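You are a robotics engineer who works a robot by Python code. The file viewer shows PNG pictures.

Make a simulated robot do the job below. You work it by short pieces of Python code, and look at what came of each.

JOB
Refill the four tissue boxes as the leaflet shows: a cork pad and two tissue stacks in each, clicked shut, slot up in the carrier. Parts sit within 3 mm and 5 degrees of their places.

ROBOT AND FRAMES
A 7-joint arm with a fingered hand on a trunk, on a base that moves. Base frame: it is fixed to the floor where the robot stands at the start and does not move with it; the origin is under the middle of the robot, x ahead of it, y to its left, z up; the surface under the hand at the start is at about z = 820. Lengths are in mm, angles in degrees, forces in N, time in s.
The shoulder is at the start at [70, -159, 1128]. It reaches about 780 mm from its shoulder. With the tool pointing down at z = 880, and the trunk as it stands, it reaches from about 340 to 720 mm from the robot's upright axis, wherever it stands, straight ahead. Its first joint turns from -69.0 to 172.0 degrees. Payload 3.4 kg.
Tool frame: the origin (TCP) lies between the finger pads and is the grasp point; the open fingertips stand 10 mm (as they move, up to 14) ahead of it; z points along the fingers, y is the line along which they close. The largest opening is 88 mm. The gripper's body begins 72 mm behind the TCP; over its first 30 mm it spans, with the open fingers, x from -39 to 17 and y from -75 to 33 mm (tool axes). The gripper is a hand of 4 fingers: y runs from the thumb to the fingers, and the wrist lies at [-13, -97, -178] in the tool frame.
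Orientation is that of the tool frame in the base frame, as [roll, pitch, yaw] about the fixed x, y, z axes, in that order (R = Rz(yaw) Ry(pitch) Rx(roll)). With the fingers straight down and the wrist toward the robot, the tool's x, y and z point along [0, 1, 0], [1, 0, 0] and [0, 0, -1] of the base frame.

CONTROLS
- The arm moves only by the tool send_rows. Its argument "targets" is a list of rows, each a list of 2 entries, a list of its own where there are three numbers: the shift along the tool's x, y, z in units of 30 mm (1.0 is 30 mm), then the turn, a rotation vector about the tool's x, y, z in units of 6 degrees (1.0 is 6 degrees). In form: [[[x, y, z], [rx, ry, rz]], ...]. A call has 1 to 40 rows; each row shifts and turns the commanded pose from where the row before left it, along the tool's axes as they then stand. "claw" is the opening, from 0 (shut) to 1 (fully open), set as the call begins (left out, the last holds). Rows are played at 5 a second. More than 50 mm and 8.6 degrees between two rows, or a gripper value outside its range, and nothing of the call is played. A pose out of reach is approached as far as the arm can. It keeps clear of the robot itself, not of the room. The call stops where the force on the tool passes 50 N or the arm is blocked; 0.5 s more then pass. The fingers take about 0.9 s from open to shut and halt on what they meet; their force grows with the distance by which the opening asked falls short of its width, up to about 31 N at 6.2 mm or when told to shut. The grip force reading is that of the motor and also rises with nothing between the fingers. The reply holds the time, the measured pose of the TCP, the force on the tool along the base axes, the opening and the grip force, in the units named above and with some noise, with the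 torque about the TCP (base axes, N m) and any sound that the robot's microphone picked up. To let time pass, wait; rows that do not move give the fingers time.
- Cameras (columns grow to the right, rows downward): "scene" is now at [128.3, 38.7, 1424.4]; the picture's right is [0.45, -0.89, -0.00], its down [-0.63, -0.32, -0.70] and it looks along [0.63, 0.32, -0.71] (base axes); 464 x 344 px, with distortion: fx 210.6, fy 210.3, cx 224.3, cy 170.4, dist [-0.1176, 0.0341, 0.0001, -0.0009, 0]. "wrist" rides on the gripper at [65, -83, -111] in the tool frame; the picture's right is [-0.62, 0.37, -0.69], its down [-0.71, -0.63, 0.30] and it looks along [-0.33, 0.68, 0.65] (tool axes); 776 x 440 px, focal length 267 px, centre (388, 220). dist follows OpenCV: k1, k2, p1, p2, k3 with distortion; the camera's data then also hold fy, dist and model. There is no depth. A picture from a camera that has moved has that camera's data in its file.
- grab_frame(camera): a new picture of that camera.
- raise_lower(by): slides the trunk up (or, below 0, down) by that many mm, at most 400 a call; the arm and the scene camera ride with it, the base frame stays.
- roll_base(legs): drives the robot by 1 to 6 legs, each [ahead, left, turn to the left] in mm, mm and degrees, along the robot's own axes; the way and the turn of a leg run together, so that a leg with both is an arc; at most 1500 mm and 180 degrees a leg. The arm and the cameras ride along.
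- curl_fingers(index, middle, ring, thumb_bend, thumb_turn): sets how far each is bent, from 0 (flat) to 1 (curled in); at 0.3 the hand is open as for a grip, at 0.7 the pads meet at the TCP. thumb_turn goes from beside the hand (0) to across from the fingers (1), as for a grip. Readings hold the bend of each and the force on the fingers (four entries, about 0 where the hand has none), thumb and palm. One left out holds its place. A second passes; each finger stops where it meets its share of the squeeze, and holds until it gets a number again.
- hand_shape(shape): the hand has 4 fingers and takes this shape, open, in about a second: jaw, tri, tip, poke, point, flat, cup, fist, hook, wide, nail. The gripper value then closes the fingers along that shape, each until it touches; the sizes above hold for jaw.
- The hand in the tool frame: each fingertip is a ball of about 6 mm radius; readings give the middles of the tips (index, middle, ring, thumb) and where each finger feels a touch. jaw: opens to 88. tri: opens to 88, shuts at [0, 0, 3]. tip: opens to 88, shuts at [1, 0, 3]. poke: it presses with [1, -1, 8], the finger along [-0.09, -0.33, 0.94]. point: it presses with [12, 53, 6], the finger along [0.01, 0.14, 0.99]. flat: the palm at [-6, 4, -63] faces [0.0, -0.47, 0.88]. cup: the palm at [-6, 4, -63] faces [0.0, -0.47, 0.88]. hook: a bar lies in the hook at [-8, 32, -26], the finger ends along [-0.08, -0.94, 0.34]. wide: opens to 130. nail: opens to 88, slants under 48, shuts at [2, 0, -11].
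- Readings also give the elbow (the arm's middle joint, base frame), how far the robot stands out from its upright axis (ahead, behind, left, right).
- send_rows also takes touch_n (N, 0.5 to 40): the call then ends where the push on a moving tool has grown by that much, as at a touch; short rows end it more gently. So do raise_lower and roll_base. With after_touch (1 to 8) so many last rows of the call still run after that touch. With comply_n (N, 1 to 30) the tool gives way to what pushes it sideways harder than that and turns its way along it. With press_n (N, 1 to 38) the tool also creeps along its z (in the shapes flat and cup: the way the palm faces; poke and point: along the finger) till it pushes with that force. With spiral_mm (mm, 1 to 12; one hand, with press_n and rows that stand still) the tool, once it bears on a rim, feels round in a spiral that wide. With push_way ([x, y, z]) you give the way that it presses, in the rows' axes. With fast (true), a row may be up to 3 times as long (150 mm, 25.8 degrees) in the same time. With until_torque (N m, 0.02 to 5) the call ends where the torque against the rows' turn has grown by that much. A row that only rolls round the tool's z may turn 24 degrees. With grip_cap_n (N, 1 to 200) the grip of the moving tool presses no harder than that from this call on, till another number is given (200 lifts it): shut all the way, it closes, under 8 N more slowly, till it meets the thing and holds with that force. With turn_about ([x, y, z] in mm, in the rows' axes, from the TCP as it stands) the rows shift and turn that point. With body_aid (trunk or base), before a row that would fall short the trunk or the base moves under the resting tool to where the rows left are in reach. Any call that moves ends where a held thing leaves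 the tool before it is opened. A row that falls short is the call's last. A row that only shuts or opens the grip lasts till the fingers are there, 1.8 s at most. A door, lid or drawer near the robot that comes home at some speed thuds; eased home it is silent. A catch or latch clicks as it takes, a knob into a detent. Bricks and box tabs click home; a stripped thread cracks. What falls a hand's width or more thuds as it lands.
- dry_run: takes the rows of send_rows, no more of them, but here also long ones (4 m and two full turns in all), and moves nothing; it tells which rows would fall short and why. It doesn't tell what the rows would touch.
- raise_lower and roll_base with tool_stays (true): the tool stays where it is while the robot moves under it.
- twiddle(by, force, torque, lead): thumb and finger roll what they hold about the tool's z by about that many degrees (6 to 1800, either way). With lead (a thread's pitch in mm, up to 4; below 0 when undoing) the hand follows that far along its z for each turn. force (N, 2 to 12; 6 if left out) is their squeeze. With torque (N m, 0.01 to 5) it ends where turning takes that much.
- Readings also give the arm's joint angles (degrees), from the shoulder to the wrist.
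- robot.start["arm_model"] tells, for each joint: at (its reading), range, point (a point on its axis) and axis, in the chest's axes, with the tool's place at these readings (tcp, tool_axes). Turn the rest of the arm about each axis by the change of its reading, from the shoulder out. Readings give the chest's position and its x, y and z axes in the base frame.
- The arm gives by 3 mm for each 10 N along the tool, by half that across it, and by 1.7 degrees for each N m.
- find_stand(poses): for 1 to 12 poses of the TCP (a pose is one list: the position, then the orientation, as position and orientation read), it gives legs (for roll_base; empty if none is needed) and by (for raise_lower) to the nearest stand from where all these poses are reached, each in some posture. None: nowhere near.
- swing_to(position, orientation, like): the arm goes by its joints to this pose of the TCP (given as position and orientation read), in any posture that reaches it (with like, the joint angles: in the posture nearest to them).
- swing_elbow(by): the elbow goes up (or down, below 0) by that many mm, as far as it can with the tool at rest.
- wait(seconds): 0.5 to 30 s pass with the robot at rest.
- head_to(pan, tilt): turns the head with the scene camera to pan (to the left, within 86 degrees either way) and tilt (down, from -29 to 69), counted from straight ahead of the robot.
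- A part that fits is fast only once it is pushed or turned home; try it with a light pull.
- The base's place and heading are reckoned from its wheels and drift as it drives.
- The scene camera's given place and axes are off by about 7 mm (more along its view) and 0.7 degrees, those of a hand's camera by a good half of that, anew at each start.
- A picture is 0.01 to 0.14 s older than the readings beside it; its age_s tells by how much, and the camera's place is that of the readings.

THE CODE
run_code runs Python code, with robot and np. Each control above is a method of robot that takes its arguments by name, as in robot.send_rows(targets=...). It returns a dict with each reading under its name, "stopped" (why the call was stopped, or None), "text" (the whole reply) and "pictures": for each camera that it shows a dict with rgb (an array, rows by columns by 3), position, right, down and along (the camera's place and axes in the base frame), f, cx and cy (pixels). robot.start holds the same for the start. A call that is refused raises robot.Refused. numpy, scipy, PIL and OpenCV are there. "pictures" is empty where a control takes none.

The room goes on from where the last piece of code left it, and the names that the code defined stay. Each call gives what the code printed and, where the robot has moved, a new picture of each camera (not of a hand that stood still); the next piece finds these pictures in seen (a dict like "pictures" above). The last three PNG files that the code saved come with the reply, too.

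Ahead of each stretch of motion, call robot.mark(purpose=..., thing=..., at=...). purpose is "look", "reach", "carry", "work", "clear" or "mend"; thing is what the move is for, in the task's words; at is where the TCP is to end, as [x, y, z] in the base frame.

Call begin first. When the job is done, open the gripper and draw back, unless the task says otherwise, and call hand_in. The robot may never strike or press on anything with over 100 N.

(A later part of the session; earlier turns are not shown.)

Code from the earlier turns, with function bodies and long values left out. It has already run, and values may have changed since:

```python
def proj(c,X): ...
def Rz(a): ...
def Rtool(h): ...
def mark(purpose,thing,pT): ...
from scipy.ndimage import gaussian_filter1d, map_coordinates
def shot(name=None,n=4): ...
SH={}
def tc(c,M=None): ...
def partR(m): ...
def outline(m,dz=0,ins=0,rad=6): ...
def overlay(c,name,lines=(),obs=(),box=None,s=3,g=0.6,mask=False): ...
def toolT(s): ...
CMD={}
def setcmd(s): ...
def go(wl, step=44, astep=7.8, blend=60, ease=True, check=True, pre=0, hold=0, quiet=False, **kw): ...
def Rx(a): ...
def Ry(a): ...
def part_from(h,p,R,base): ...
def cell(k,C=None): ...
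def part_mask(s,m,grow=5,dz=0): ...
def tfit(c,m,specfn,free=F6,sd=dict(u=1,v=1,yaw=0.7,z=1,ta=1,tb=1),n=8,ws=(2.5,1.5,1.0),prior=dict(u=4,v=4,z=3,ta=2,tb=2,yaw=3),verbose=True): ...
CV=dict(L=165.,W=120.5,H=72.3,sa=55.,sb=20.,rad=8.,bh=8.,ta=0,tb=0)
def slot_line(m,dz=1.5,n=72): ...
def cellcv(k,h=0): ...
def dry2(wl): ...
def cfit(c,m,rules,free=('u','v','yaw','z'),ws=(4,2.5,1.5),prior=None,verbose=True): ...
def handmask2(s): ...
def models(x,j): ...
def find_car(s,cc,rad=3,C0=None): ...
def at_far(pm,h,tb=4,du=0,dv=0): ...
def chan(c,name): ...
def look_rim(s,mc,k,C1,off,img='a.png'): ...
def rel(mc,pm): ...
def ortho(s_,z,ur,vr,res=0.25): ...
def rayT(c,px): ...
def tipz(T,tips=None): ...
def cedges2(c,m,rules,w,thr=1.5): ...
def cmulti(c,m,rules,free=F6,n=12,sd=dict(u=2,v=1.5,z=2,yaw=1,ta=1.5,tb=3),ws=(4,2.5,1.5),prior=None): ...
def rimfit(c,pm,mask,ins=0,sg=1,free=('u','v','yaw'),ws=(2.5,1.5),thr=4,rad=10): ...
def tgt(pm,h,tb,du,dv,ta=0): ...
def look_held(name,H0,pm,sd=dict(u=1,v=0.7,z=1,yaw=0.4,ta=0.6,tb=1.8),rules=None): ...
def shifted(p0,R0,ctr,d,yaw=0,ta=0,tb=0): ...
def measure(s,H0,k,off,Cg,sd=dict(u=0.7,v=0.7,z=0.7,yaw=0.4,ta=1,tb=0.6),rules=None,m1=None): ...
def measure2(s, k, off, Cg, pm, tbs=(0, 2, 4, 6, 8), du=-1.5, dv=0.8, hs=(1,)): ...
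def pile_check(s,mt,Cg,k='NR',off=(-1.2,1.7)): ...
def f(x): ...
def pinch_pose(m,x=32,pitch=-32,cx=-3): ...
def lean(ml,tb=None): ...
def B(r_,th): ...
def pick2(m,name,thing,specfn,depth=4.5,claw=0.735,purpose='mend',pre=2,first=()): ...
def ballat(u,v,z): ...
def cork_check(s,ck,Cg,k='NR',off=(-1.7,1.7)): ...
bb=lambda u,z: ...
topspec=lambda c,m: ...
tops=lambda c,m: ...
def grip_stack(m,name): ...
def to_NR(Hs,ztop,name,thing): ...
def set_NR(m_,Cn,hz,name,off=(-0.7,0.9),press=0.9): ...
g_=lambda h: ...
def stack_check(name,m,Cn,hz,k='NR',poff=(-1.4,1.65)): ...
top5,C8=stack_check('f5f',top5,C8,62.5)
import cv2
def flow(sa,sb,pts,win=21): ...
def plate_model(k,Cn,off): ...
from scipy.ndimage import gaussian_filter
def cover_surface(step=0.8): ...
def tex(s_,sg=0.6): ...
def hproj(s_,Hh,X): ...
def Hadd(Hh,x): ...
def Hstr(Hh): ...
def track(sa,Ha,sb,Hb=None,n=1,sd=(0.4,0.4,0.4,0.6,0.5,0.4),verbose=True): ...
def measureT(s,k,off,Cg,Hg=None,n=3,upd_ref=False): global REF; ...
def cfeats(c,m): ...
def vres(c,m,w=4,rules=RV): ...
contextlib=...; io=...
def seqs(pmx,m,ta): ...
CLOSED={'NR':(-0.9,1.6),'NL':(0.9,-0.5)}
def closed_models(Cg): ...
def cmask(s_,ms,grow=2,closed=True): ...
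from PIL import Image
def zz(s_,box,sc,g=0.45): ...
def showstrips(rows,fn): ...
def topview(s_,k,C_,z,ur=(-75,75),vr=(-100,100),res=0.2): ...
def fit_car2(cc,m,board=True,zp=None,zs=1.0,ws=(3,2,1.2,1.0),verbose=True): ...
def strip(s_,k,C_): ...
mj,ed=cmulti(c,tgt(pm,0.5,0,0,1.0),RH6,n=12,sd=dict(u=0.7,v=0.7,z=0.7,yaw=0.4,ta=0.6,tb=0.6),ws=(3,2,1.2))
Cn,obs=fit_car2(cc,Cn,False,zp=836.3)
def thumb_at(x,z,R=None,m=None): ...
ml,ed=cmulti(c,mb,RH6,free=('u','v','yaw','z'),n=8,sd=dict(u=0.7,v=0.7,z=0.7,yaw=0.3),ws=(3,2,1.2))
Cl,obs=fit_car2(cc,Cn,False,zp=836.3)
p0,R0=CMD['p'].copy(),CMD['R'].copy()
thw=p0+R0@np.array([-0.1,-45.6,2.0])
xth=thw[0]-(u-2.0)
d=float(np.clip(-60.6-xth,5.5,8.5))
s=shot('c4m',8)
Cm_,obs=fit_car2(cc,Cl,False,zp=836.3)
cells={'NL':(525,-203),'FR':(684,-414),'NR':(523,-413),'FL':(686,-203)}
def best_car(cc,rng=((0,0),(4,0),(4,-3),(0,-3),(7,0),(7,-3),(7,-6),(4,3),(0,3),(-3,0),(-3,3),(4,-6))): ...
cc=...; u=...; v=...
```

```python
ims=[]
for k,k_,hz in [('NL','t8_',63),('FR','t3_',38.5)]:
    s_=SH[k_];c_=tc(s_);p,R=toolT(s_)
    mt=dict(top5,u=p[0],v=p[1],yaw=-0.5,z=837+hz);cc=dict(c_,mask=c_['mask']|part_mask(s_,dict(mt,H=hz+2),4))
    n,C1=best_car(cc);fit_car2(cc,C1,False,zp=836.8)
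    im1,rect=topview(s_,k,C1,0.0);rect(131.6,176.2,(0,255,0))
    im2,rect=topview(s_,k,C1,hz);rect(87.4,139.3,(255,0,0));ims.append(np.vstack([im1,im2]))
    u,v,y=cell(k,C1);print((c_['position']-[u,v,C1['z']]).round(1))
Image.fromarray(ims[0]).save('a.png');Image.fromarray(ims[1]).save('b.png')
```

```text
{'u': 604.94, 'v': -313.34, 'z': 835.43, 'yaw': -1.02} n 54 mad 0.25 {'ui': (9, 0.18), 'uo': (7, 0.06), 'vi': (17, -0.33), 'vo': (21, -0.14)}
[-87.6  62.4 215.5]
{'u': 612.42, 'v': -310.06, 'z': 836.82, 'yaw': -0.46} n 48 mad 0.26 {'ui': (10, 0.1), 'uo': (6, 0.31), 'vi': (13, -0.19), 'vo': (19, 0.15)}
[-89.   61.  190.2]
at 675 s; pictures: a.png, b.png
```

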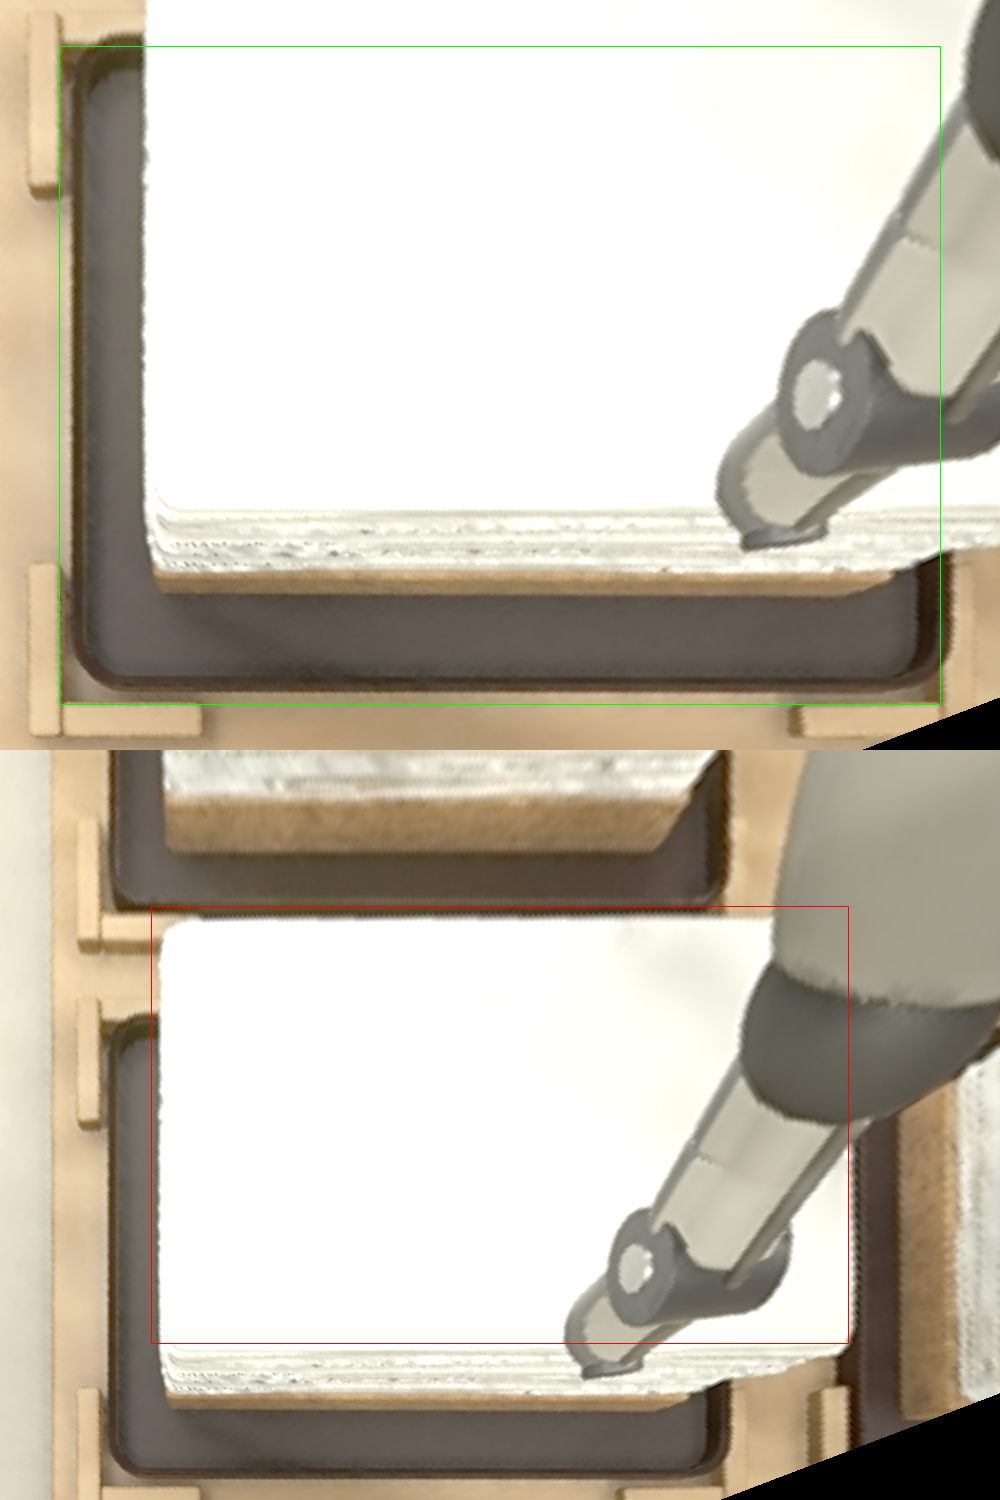

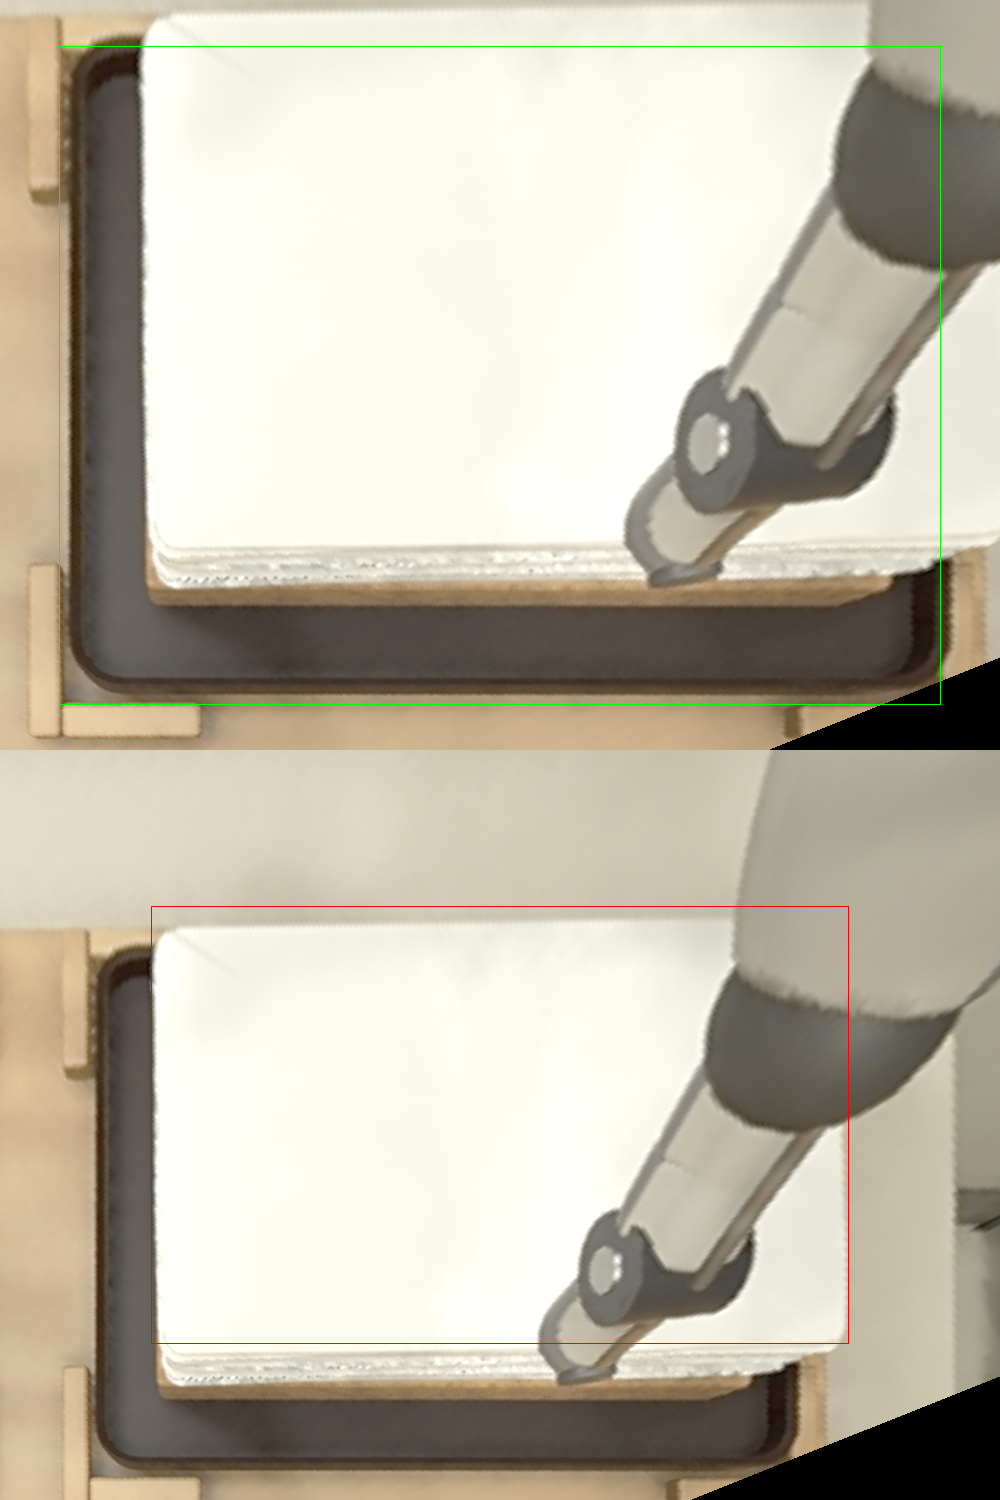

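```python
def rect_img(s_,m,ur=(-48,48),vr=(-74,74),res=0.25):
    c_=tc(s_);us=np.arange(ur[1],ur[0],-res);vs=np.arange(vr[1],vr[0],-res)
    U,V=np.meshgrid(us,vs,indexing='ij');X=np.c_[U.ravel(),V.ravel(),np.zeros(U.size)]@partR(m).T+[m['u'],m['v'],m['z']]
    q=proj(c_,X);g=s_['rgb'].astype(float)
    return np.stack([map_coordinates(g[...,i],[q[:,1],q[:,0]],order=1) for i in range(3)],1).reshape(len(us),len(vs),3)
def enh(im,k=14,thr=140):
    b=im[...,2];w=cv2.erode((im.min(2)>thr).astype(np.uint8),np.ones((9,9),np.uint8)).astype(float)
    lo=gaussian_filter(b*w,16)/np.maximum(gaussian_filter(w,16),1e-3);hi=gaussian_filter(b*w,2)/np.maximum(gaussian_filter(w,2),1e-3)
    return (np.clip(128+k*(hi-lo),0,255)*w).astype(np.uint8)
tiles=[];info={}
for k,k_ in [('NL','t7e'),('NL','t7f'),('NL','t8_'),('NL','c1s'),('NL','c1t'),('NL','c1u')]:
    s_=SH[k_];s_['mask']=handmask2(s_);c_=tc(s_);p,R=toolT(s_)
    if k_[0]=='t': mk=c_['mask']|part_mask(s_,dict(top5,u=p[0],v=p[1],yaw=-0.5,z=900,H=65),4)
    else: mk=cmask(s_,[cellcv('NL')|dict(u=526,v=-202.7)],2,closed=False)['mask']
    n,C1=best_car(dict(c_,mask=mk));u,v,y=cell(k,C1);info[k_]=C1;print(k_,n,{q:round(C1[q],1) for q in('u','v','z','yaw')})
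    im=rect_img(s_,dict(u=u,v=v,z=C1['z']+63.3,yaw=y));tiles.append(enh(im))
Image.fromarray(np.vstack([np.hstack(tiles[i:i+2]) for i in (0,2,4)])).save('a.png')
```

```text
t7e 36 {'u': 604.1, 'v': -314.1, 'z': 836.2, 'yaw': -1.0}
t7f 44 {'u': 604.4, 'v': -313.5, 'z': 836.8, 'yaw': -0.9}
t8_ 53 {'u': 605.0, 'v': -313.3, 'z': 835.4, 'yaw': -1.0}
c1s 36 {'u': 604.6, 'v': -308.8, 'z': 836.9, 'yaw': -0.6}
c1t 35 {'u': 604.5, 'v': -308.6, 'z': 839.4, 'yaw': -0.5}
c1u 31 {'u': 604.4, 'v': -308.8, 'z': 840.4, 'yaw': -0.5}
at 675 s; pictures: a.png
```

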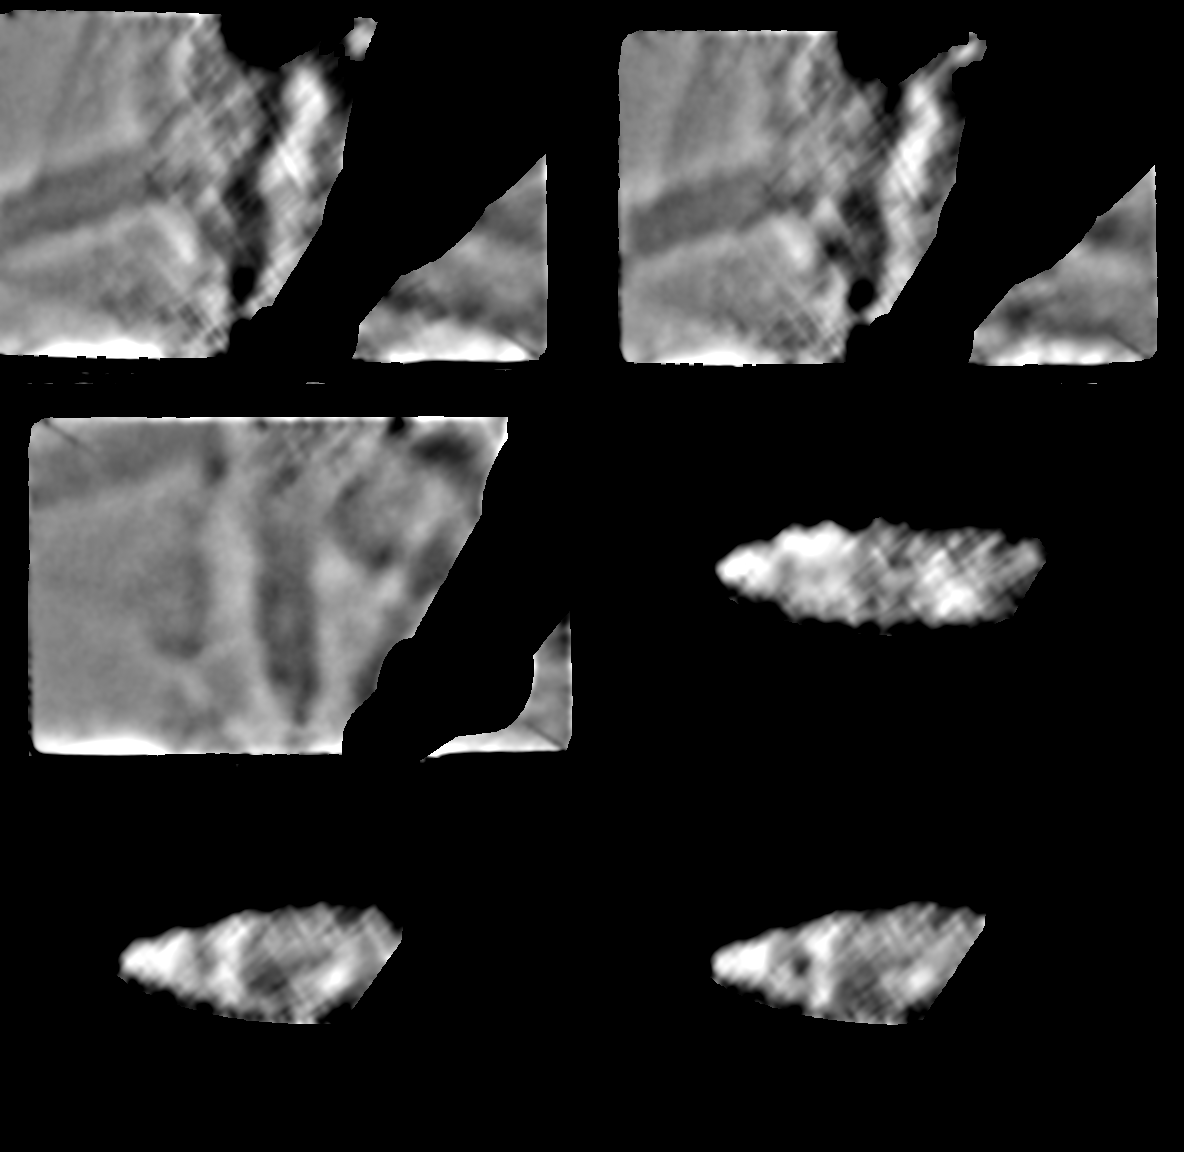

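```python
for k_,fn in [('t8d','a.png'),('c1j','b.png'),('c1_','c.png')]:
    s_=SH[k_];s_['mask']=handmask2(s_);c_=tc(s_);p,R=toolT(s_)
    mk=c_['mask']|part_mask(s_,dict(top5,u=523,v=-413,yaw=-0.5,z=900,H=65),4)|part_mask(s_,dict(top5,u=525,v=-203,yaw=-0.5,z=900,H=65),4)
    if k_=='t8d': mk=mk|part_mask(s_,dict(top5,u=p[0],v=p[1],yaw=0,z=p[2]+4),4)
    if k_=='c1j': mk=mk|cmask(s_,[part_from((np.array([-3,35,-17.]),Rx(-17)@Rtool(0).T),p,R,CV)],6,closed=False)['mask']
    n,C1=best_car(dict(c_,mask=mk));u,v,y=cell('NL',C1);print(k_,n,{q:round(C1[q],1) for q in('u','v','z','yaw')},(c_['position']-[u,v,C1['z']]).round(0))
    m0=dict(top5,u=u,v=v,yaw=y,z=C1['z']+63.0,ta=0,tb=0)
    q=proj(c_,outline(m0));x0=int(max(0,q[:,0].min()-25));x1=int(q[:,0].max()+15);y0=int(max(0,q[:,1].min()-10));y1=int(q[:,1].max()+75)
    overlay(c_,fn,[outline(m0,rad=3),outline(m0,24.5,rad=3),outline(m0,49.3,rad=3)],[],s=6,g=1.0,box=(x0,y0,x1,y1))
```

```text
t8d 74 {'u': 604.3, 'v': -308.1, 'z': 835.9, 'yaw': -0.5} [ -88. -141.  284.]
c1j 78 {'u': 604.7, 'v': -306.2, 'z': 835.3, 'yaw': -0.5} [ -62. -167.  289.]
c1_ 85 {'u': 604.0, 'v': -306.7, 'z': 836.4, 'yaw': -0.4} [ -89. -145.  211.]
at 675 s; pictures: a.png, b.png, c.png
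```

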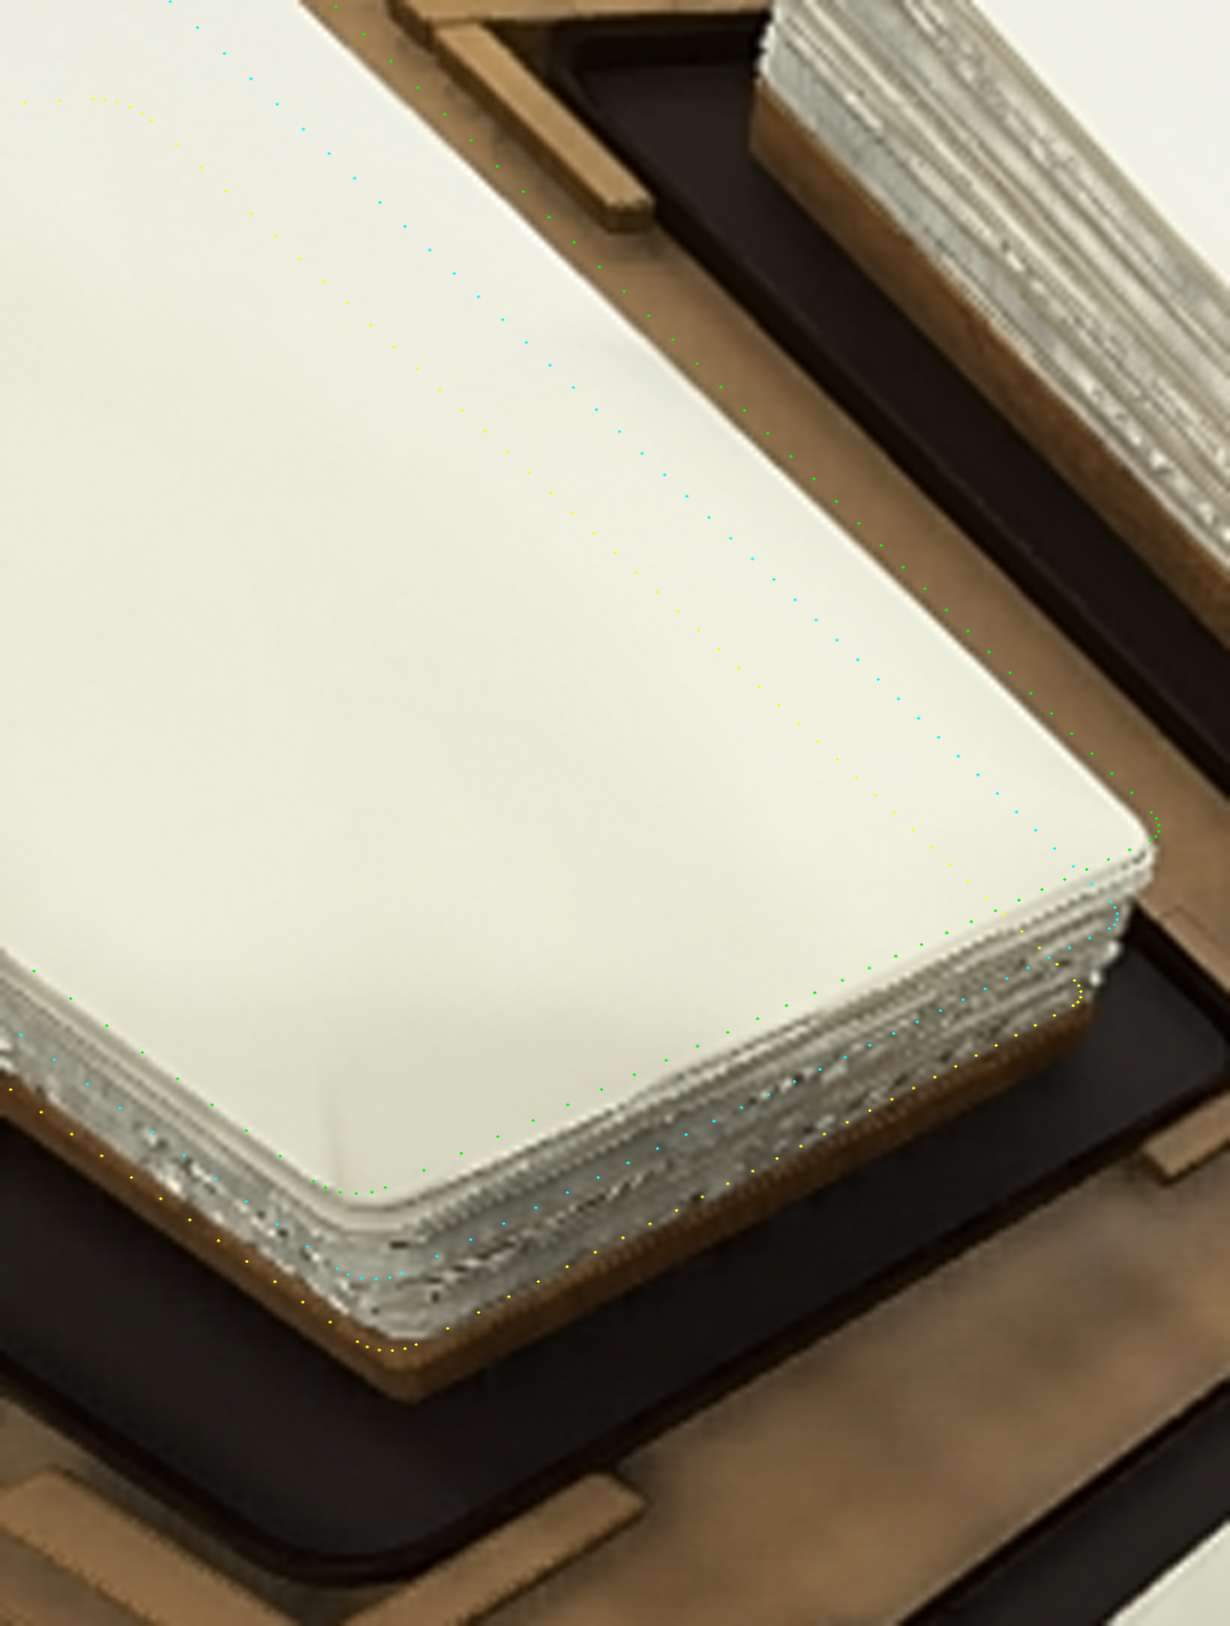

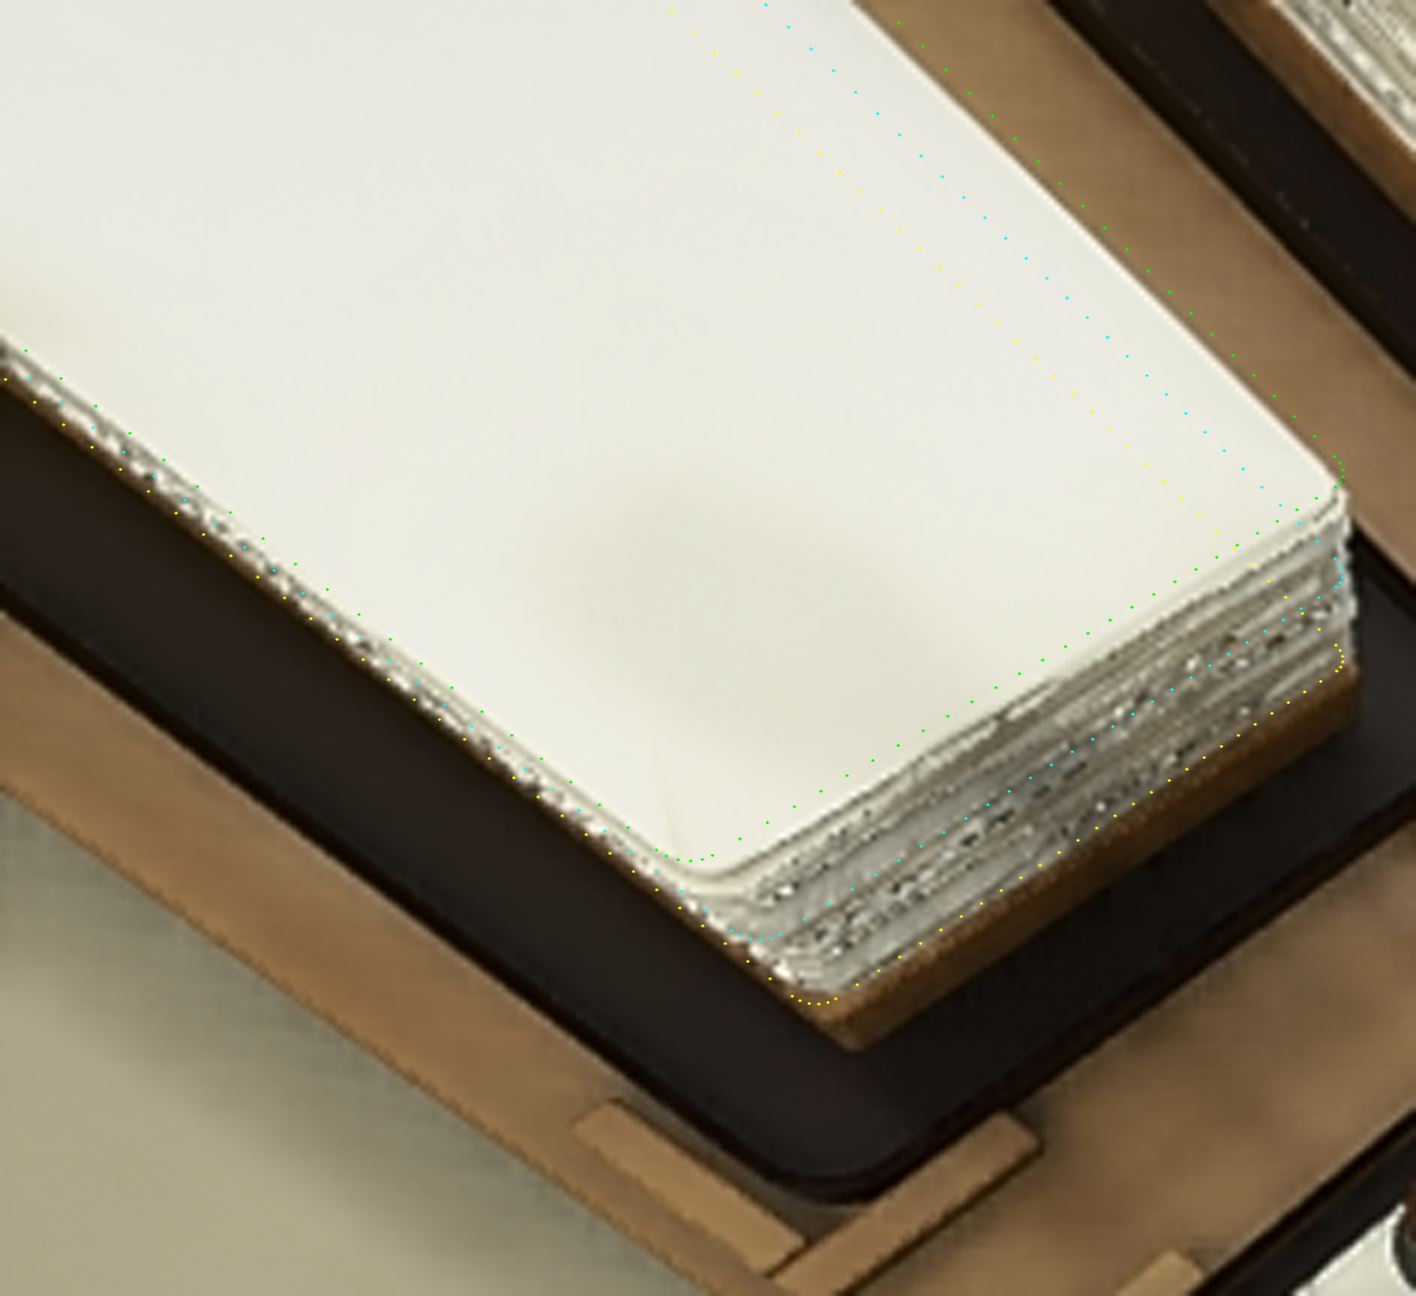

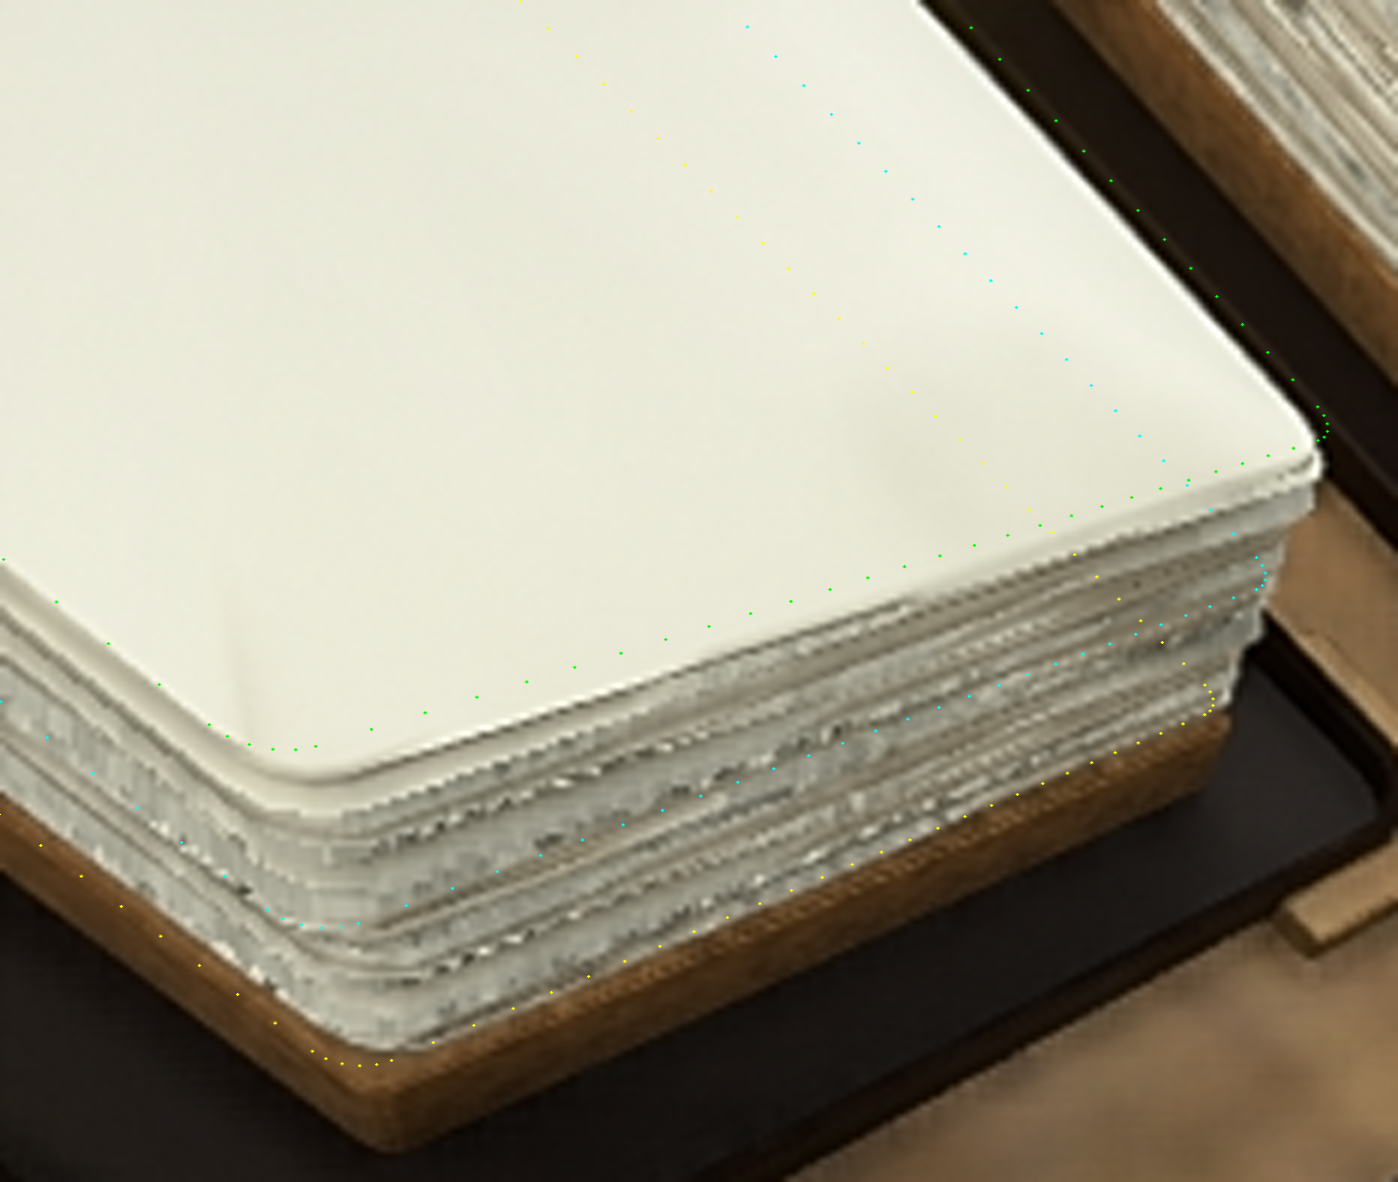

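```python
def face(s_,k,C_,side,off,res=0.125,zr=(-6,24)):
    c_=tc(s_);u,v,y=cell(k,C_);zs=np.arange(zr[1],zr[0],-res)
    if side in('right','left'):
        ts=np.arange(-70,70,res*1.0);T,Z=np.meshgrid(ts,zs);sg=-1 if side=='right' else 1;X=np.c_[T.ravel()+off[0],np.full(T.size,sg*82.6+off[1]),Z.ravel()]
    else:
        ts=np.arange(91,-91,-res*1.3);T,Z=np.meshgrid(ts,zs);sg=-1 if side=='near' else 1;X=np.c_[np.full(T.size,sg*60.3+off[0]),T.ravel()+off[1],Z.ravel()]
    q=proj(c_,X@Rz(y).T+[u,v,C_['z']]);im=np.stack([map_coordinates(s_['rgb'][...,i].astype(float),[q[:,1],q[:,0]],order=3) for i in range(3)],1).reshape(len(zs),len(ts),3)
    im=(np.clip((im.clip(0,255)/255)**0.45*1.4,0,1)*255).astype(np.uint8)[:,:1120].copy()
    for z in (6,10): im[int((zr[1]-z)/res),::6]=(0,255,0)
    return im
def carfit_for(k_,extra=()):
    s_=SH[k_];c_=tc(s_);mk=cmask(s_,list(extra),2)['mask'];return best_car(dict(c_,mask=mk),((0,0),(0,2),(2,0),(0,-2)))[1]
CLOSED.pop('FR',None);nr=CLOSED.pop('NR')
Ca=carfit_for('f5f',[dict(CV,u=522,v=-412,z=900,yaw=0,L=141,W=90,Lb=141,Wb=90,H=64)])
rows=[face(SH['f5f'],'NL',Ca,'right',(1.3,-0.3))]
CLOSED['NR']=nr
Cb=carfit_for('c2k');rows.append(face(SH['c2k'],'NL',Cb,'right',(1.3,-0.3)))
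CLOSED['FR']=(0,-0.4)
Cc=carfit_for('c4_',[dict(CV,u=684,v=-205,z=900,yaw=0,L=141,W=90,Lb=141,Wb=90,H=64)]);rows.append(face(SH['c4_'],'FR',Cc,'left',(0.3,-0.4)))
rows.append(face(SH['c4l'],'FL',Cl,'near',(-1.7,-0.3)));rows.append(face(SH['c4j'],'FL',carfit_for('c4j',[mj]),'near',(-1.7,-0.3)))
Image.fromarray(np.vstack(rows)).save('a.png')
```

```text
at 675 s; pictures: a.png
```

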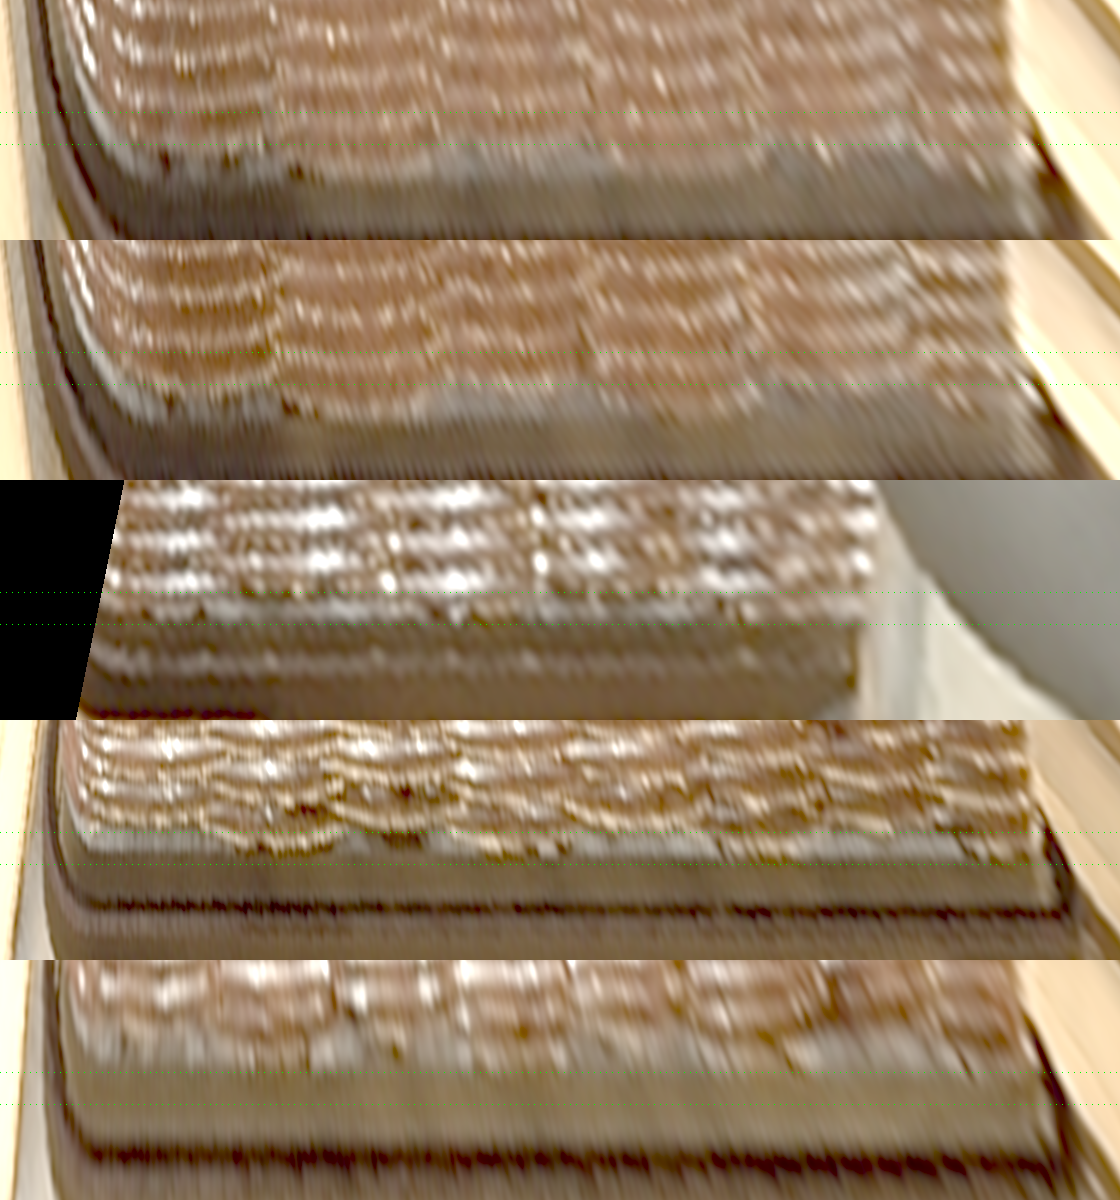

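```python
setcmd(s);p0,R0=CMD['p'].copy(),CMD['R'].copy()
pe=np.array([500,-290,1075.])
mark('clear','tissue box',pe)
r=go([(p0+[-5,0,0.5],R0),(p0+[-7,0,35],Ry(-8)@Rtool(-0.5))],step=14,blend=3,ease=False,quiet=True)
r=go([(np.array([610,-230,1030.]),Rtool(0)),(pe,Rtool(0))],claw=1.0,hold=2)
s=shot('end',10);s['mask']=handmask2(s);c=tc(s)
CLOSED['FL']=(-0.3,-0.5);CMK=[dict(Cn,u=604.6,v=-308.3,z=836.8,yaw=-0.47)]
Ce=carfit_for('end');print({q:round(Ce[q],2) for q in('u','v','z','yaw')})
Ls=[]
for k in ('NR','NL','FR','FL'):
    u,v,y=cell(k,Ce);m_=dict(CV,u=u,v=v,z=Ce['z']+73.0,yaw=y,L=159.7,W=115);Ls.append(np.concatenate([outline(m_,1.5,rad=7),slot_line(m_)]))
overlay(c,'b.png',Ls,[],s=3,g=0.6,box=(60,20,560,440))
sc_=robot.grab_frame(camera='scene')['pictures']['scene'];Image.fromarray(sc_['rgb'][20:300,0:330]).resize((1320,1120),Image.BICUBIC).save('a.png')
```

```text
t 678.1 TCP [ 501.8  -291.48 1075.7 ] yaw 0.2 tilt [ 0.  -0.2] F [-0.4, 0.6, -0.2] T [-0.03, -0.01, 0.02] gap 130.0 grip 0.0 stop None
  bend [0.13, 0.15, 0.12, 0.0, 1.0] ff [0.0, 0.1, 0.0, 0.1, 0.1, 0.0] tips [[4.3, 69.4, -12.3], [-10.6, 70.9, -11.4], [-23.0, 71.2, -14.0], [-0.4, -70.9, -12.9]]
   ['mean force: [-0.66, -0.51, 0.02]', "joints allow a turn about the tool's z of: [30.0, -120.0]"]
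{'u': 605.73, 'v': -308.99, 'z': 836.23, 'yaw': -0.47}
at 678 s; pictures: scene, wrist, b.png, a.png
```

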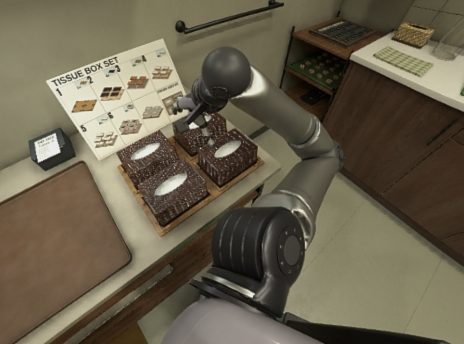

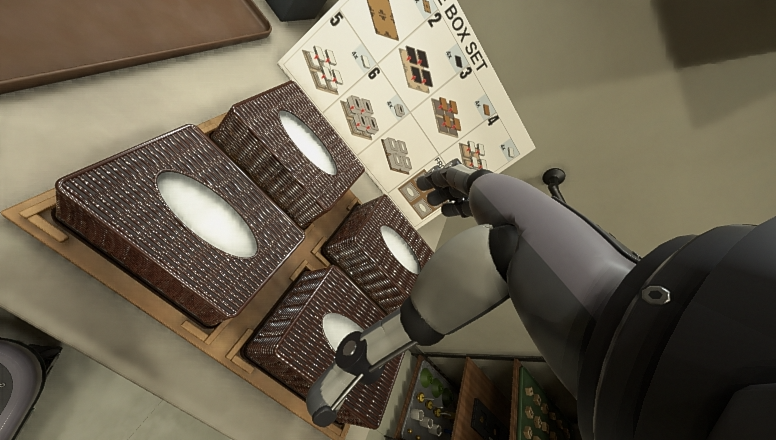

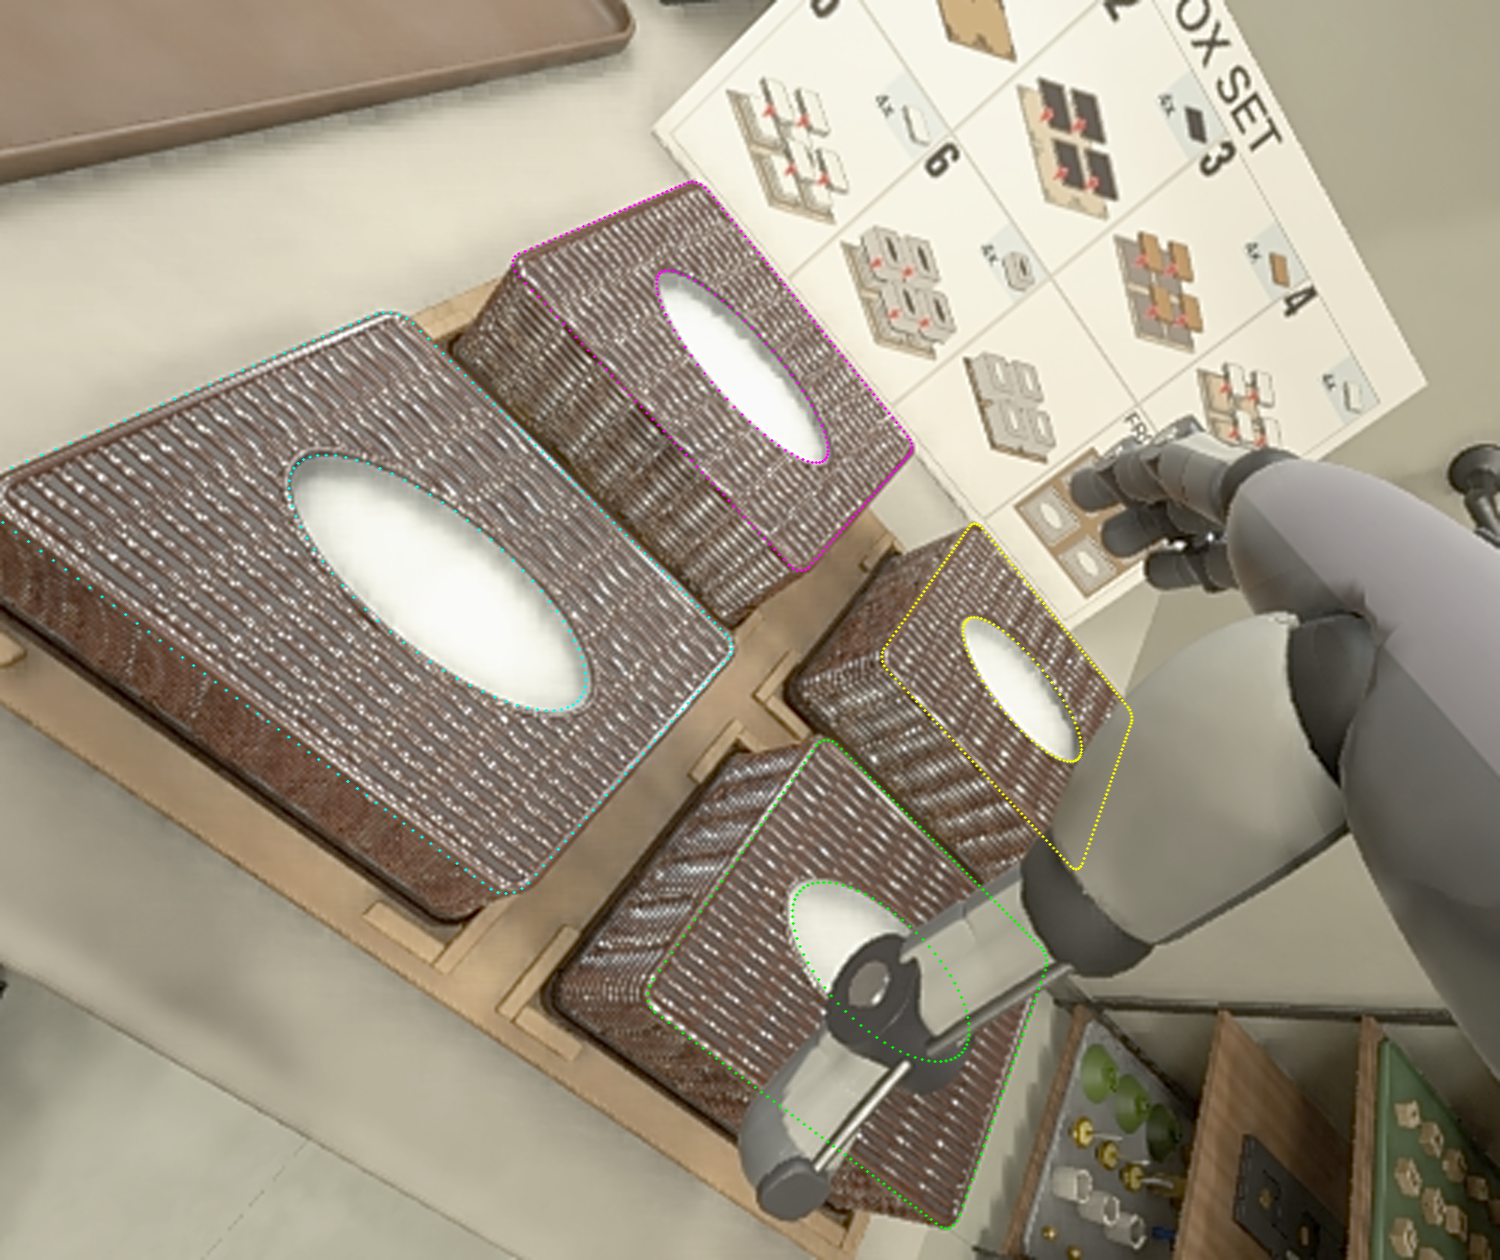

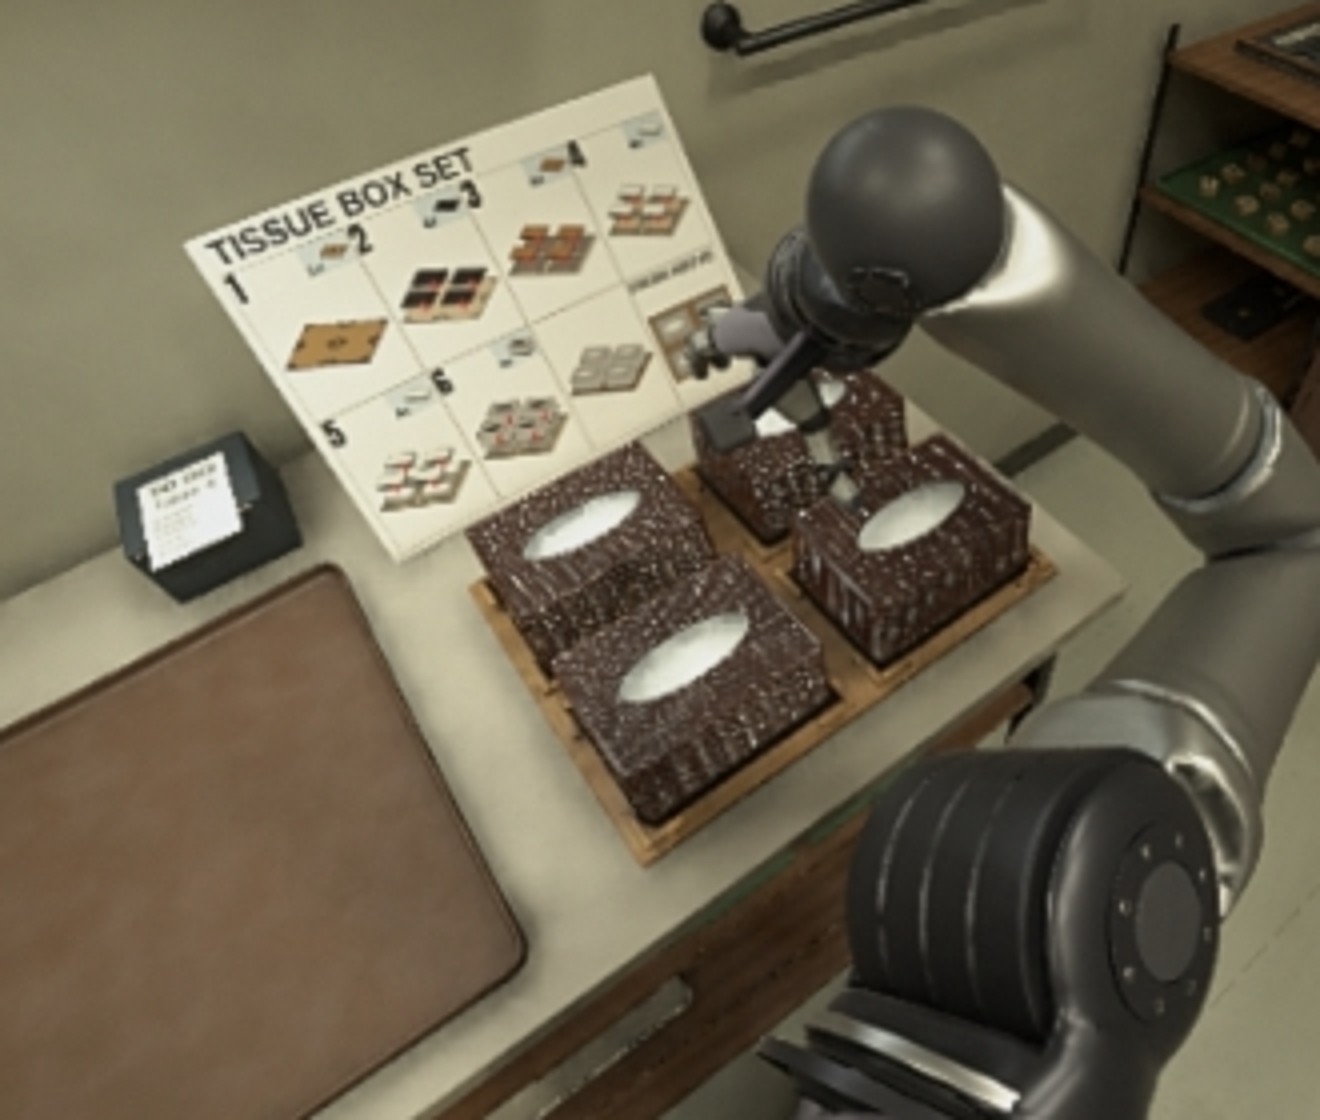

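```python
CVr=dict(CV,L=159.6,W=114.5,Lb=165.3,Wb=120.4)
for k in ('NR','NL','FR','FL'):
    u,v,y=cell(k,Ce);m_=dict(CVr,u=u,v=v,z=Ce['z']+73.0,yaw=y)
    cc=dict(c);cc.pop('imgs',None)
    mm,ed=cfit(cc,m_,{'slot':('G',1,5),'topfar':('O',1,6),'topleft':('O',1,6),'topright':('O',1,6)},free=('u','v','yaw'),ws=(2.5,1.5),verbose=False)
    print(k,'du %.1f dv %.1f yaw %.1f n %d'%(mm['u']-u,mm['v']-v,mm['yaw']-y,len(ed)))
```

```text
NR du 1.1 dv 2.3 yaw 2.4 n 26
NL du 0.5 dv -0.5 yaw -0.2 n 71
FR du -0.3 dv 0.9 yaw 0.1 n 49
FL du -0.3 dv -0.4 yaw -0.2 n 94
at 678 s; pictures: none, as the robot has not moved
```

```python
im1,rect=topview(s,'NR',Ce,0.0,res=0.16);rect(131.6,176.2,(0,255,0));rect(126.9,171.4,(255,0,0));Image.fromarray(im1).save('a.png')
u,v,y=cell('NR',Ce);print((c['position']-[u,v,Ce['z']]).round(0))
mm,ed=cfit(dict(c),dict(CVr,u=u-1,v=v+1,z=Ce['z']+73.0,yaw=y),{'slot':('G',1,5),'topright':('O',1,6),'topcright':('O',1,4)},free=('u','v'),ws=(2,1.2),verbose=False);print('du %.1f dv %.1f n %d'%(mm['u']-u,mm['v']-v,len(ed)))
```

```text
[-110.  187.  352.]
du -0.4 dv 0.6 n 25
at 678 s; pictures: a.png
```

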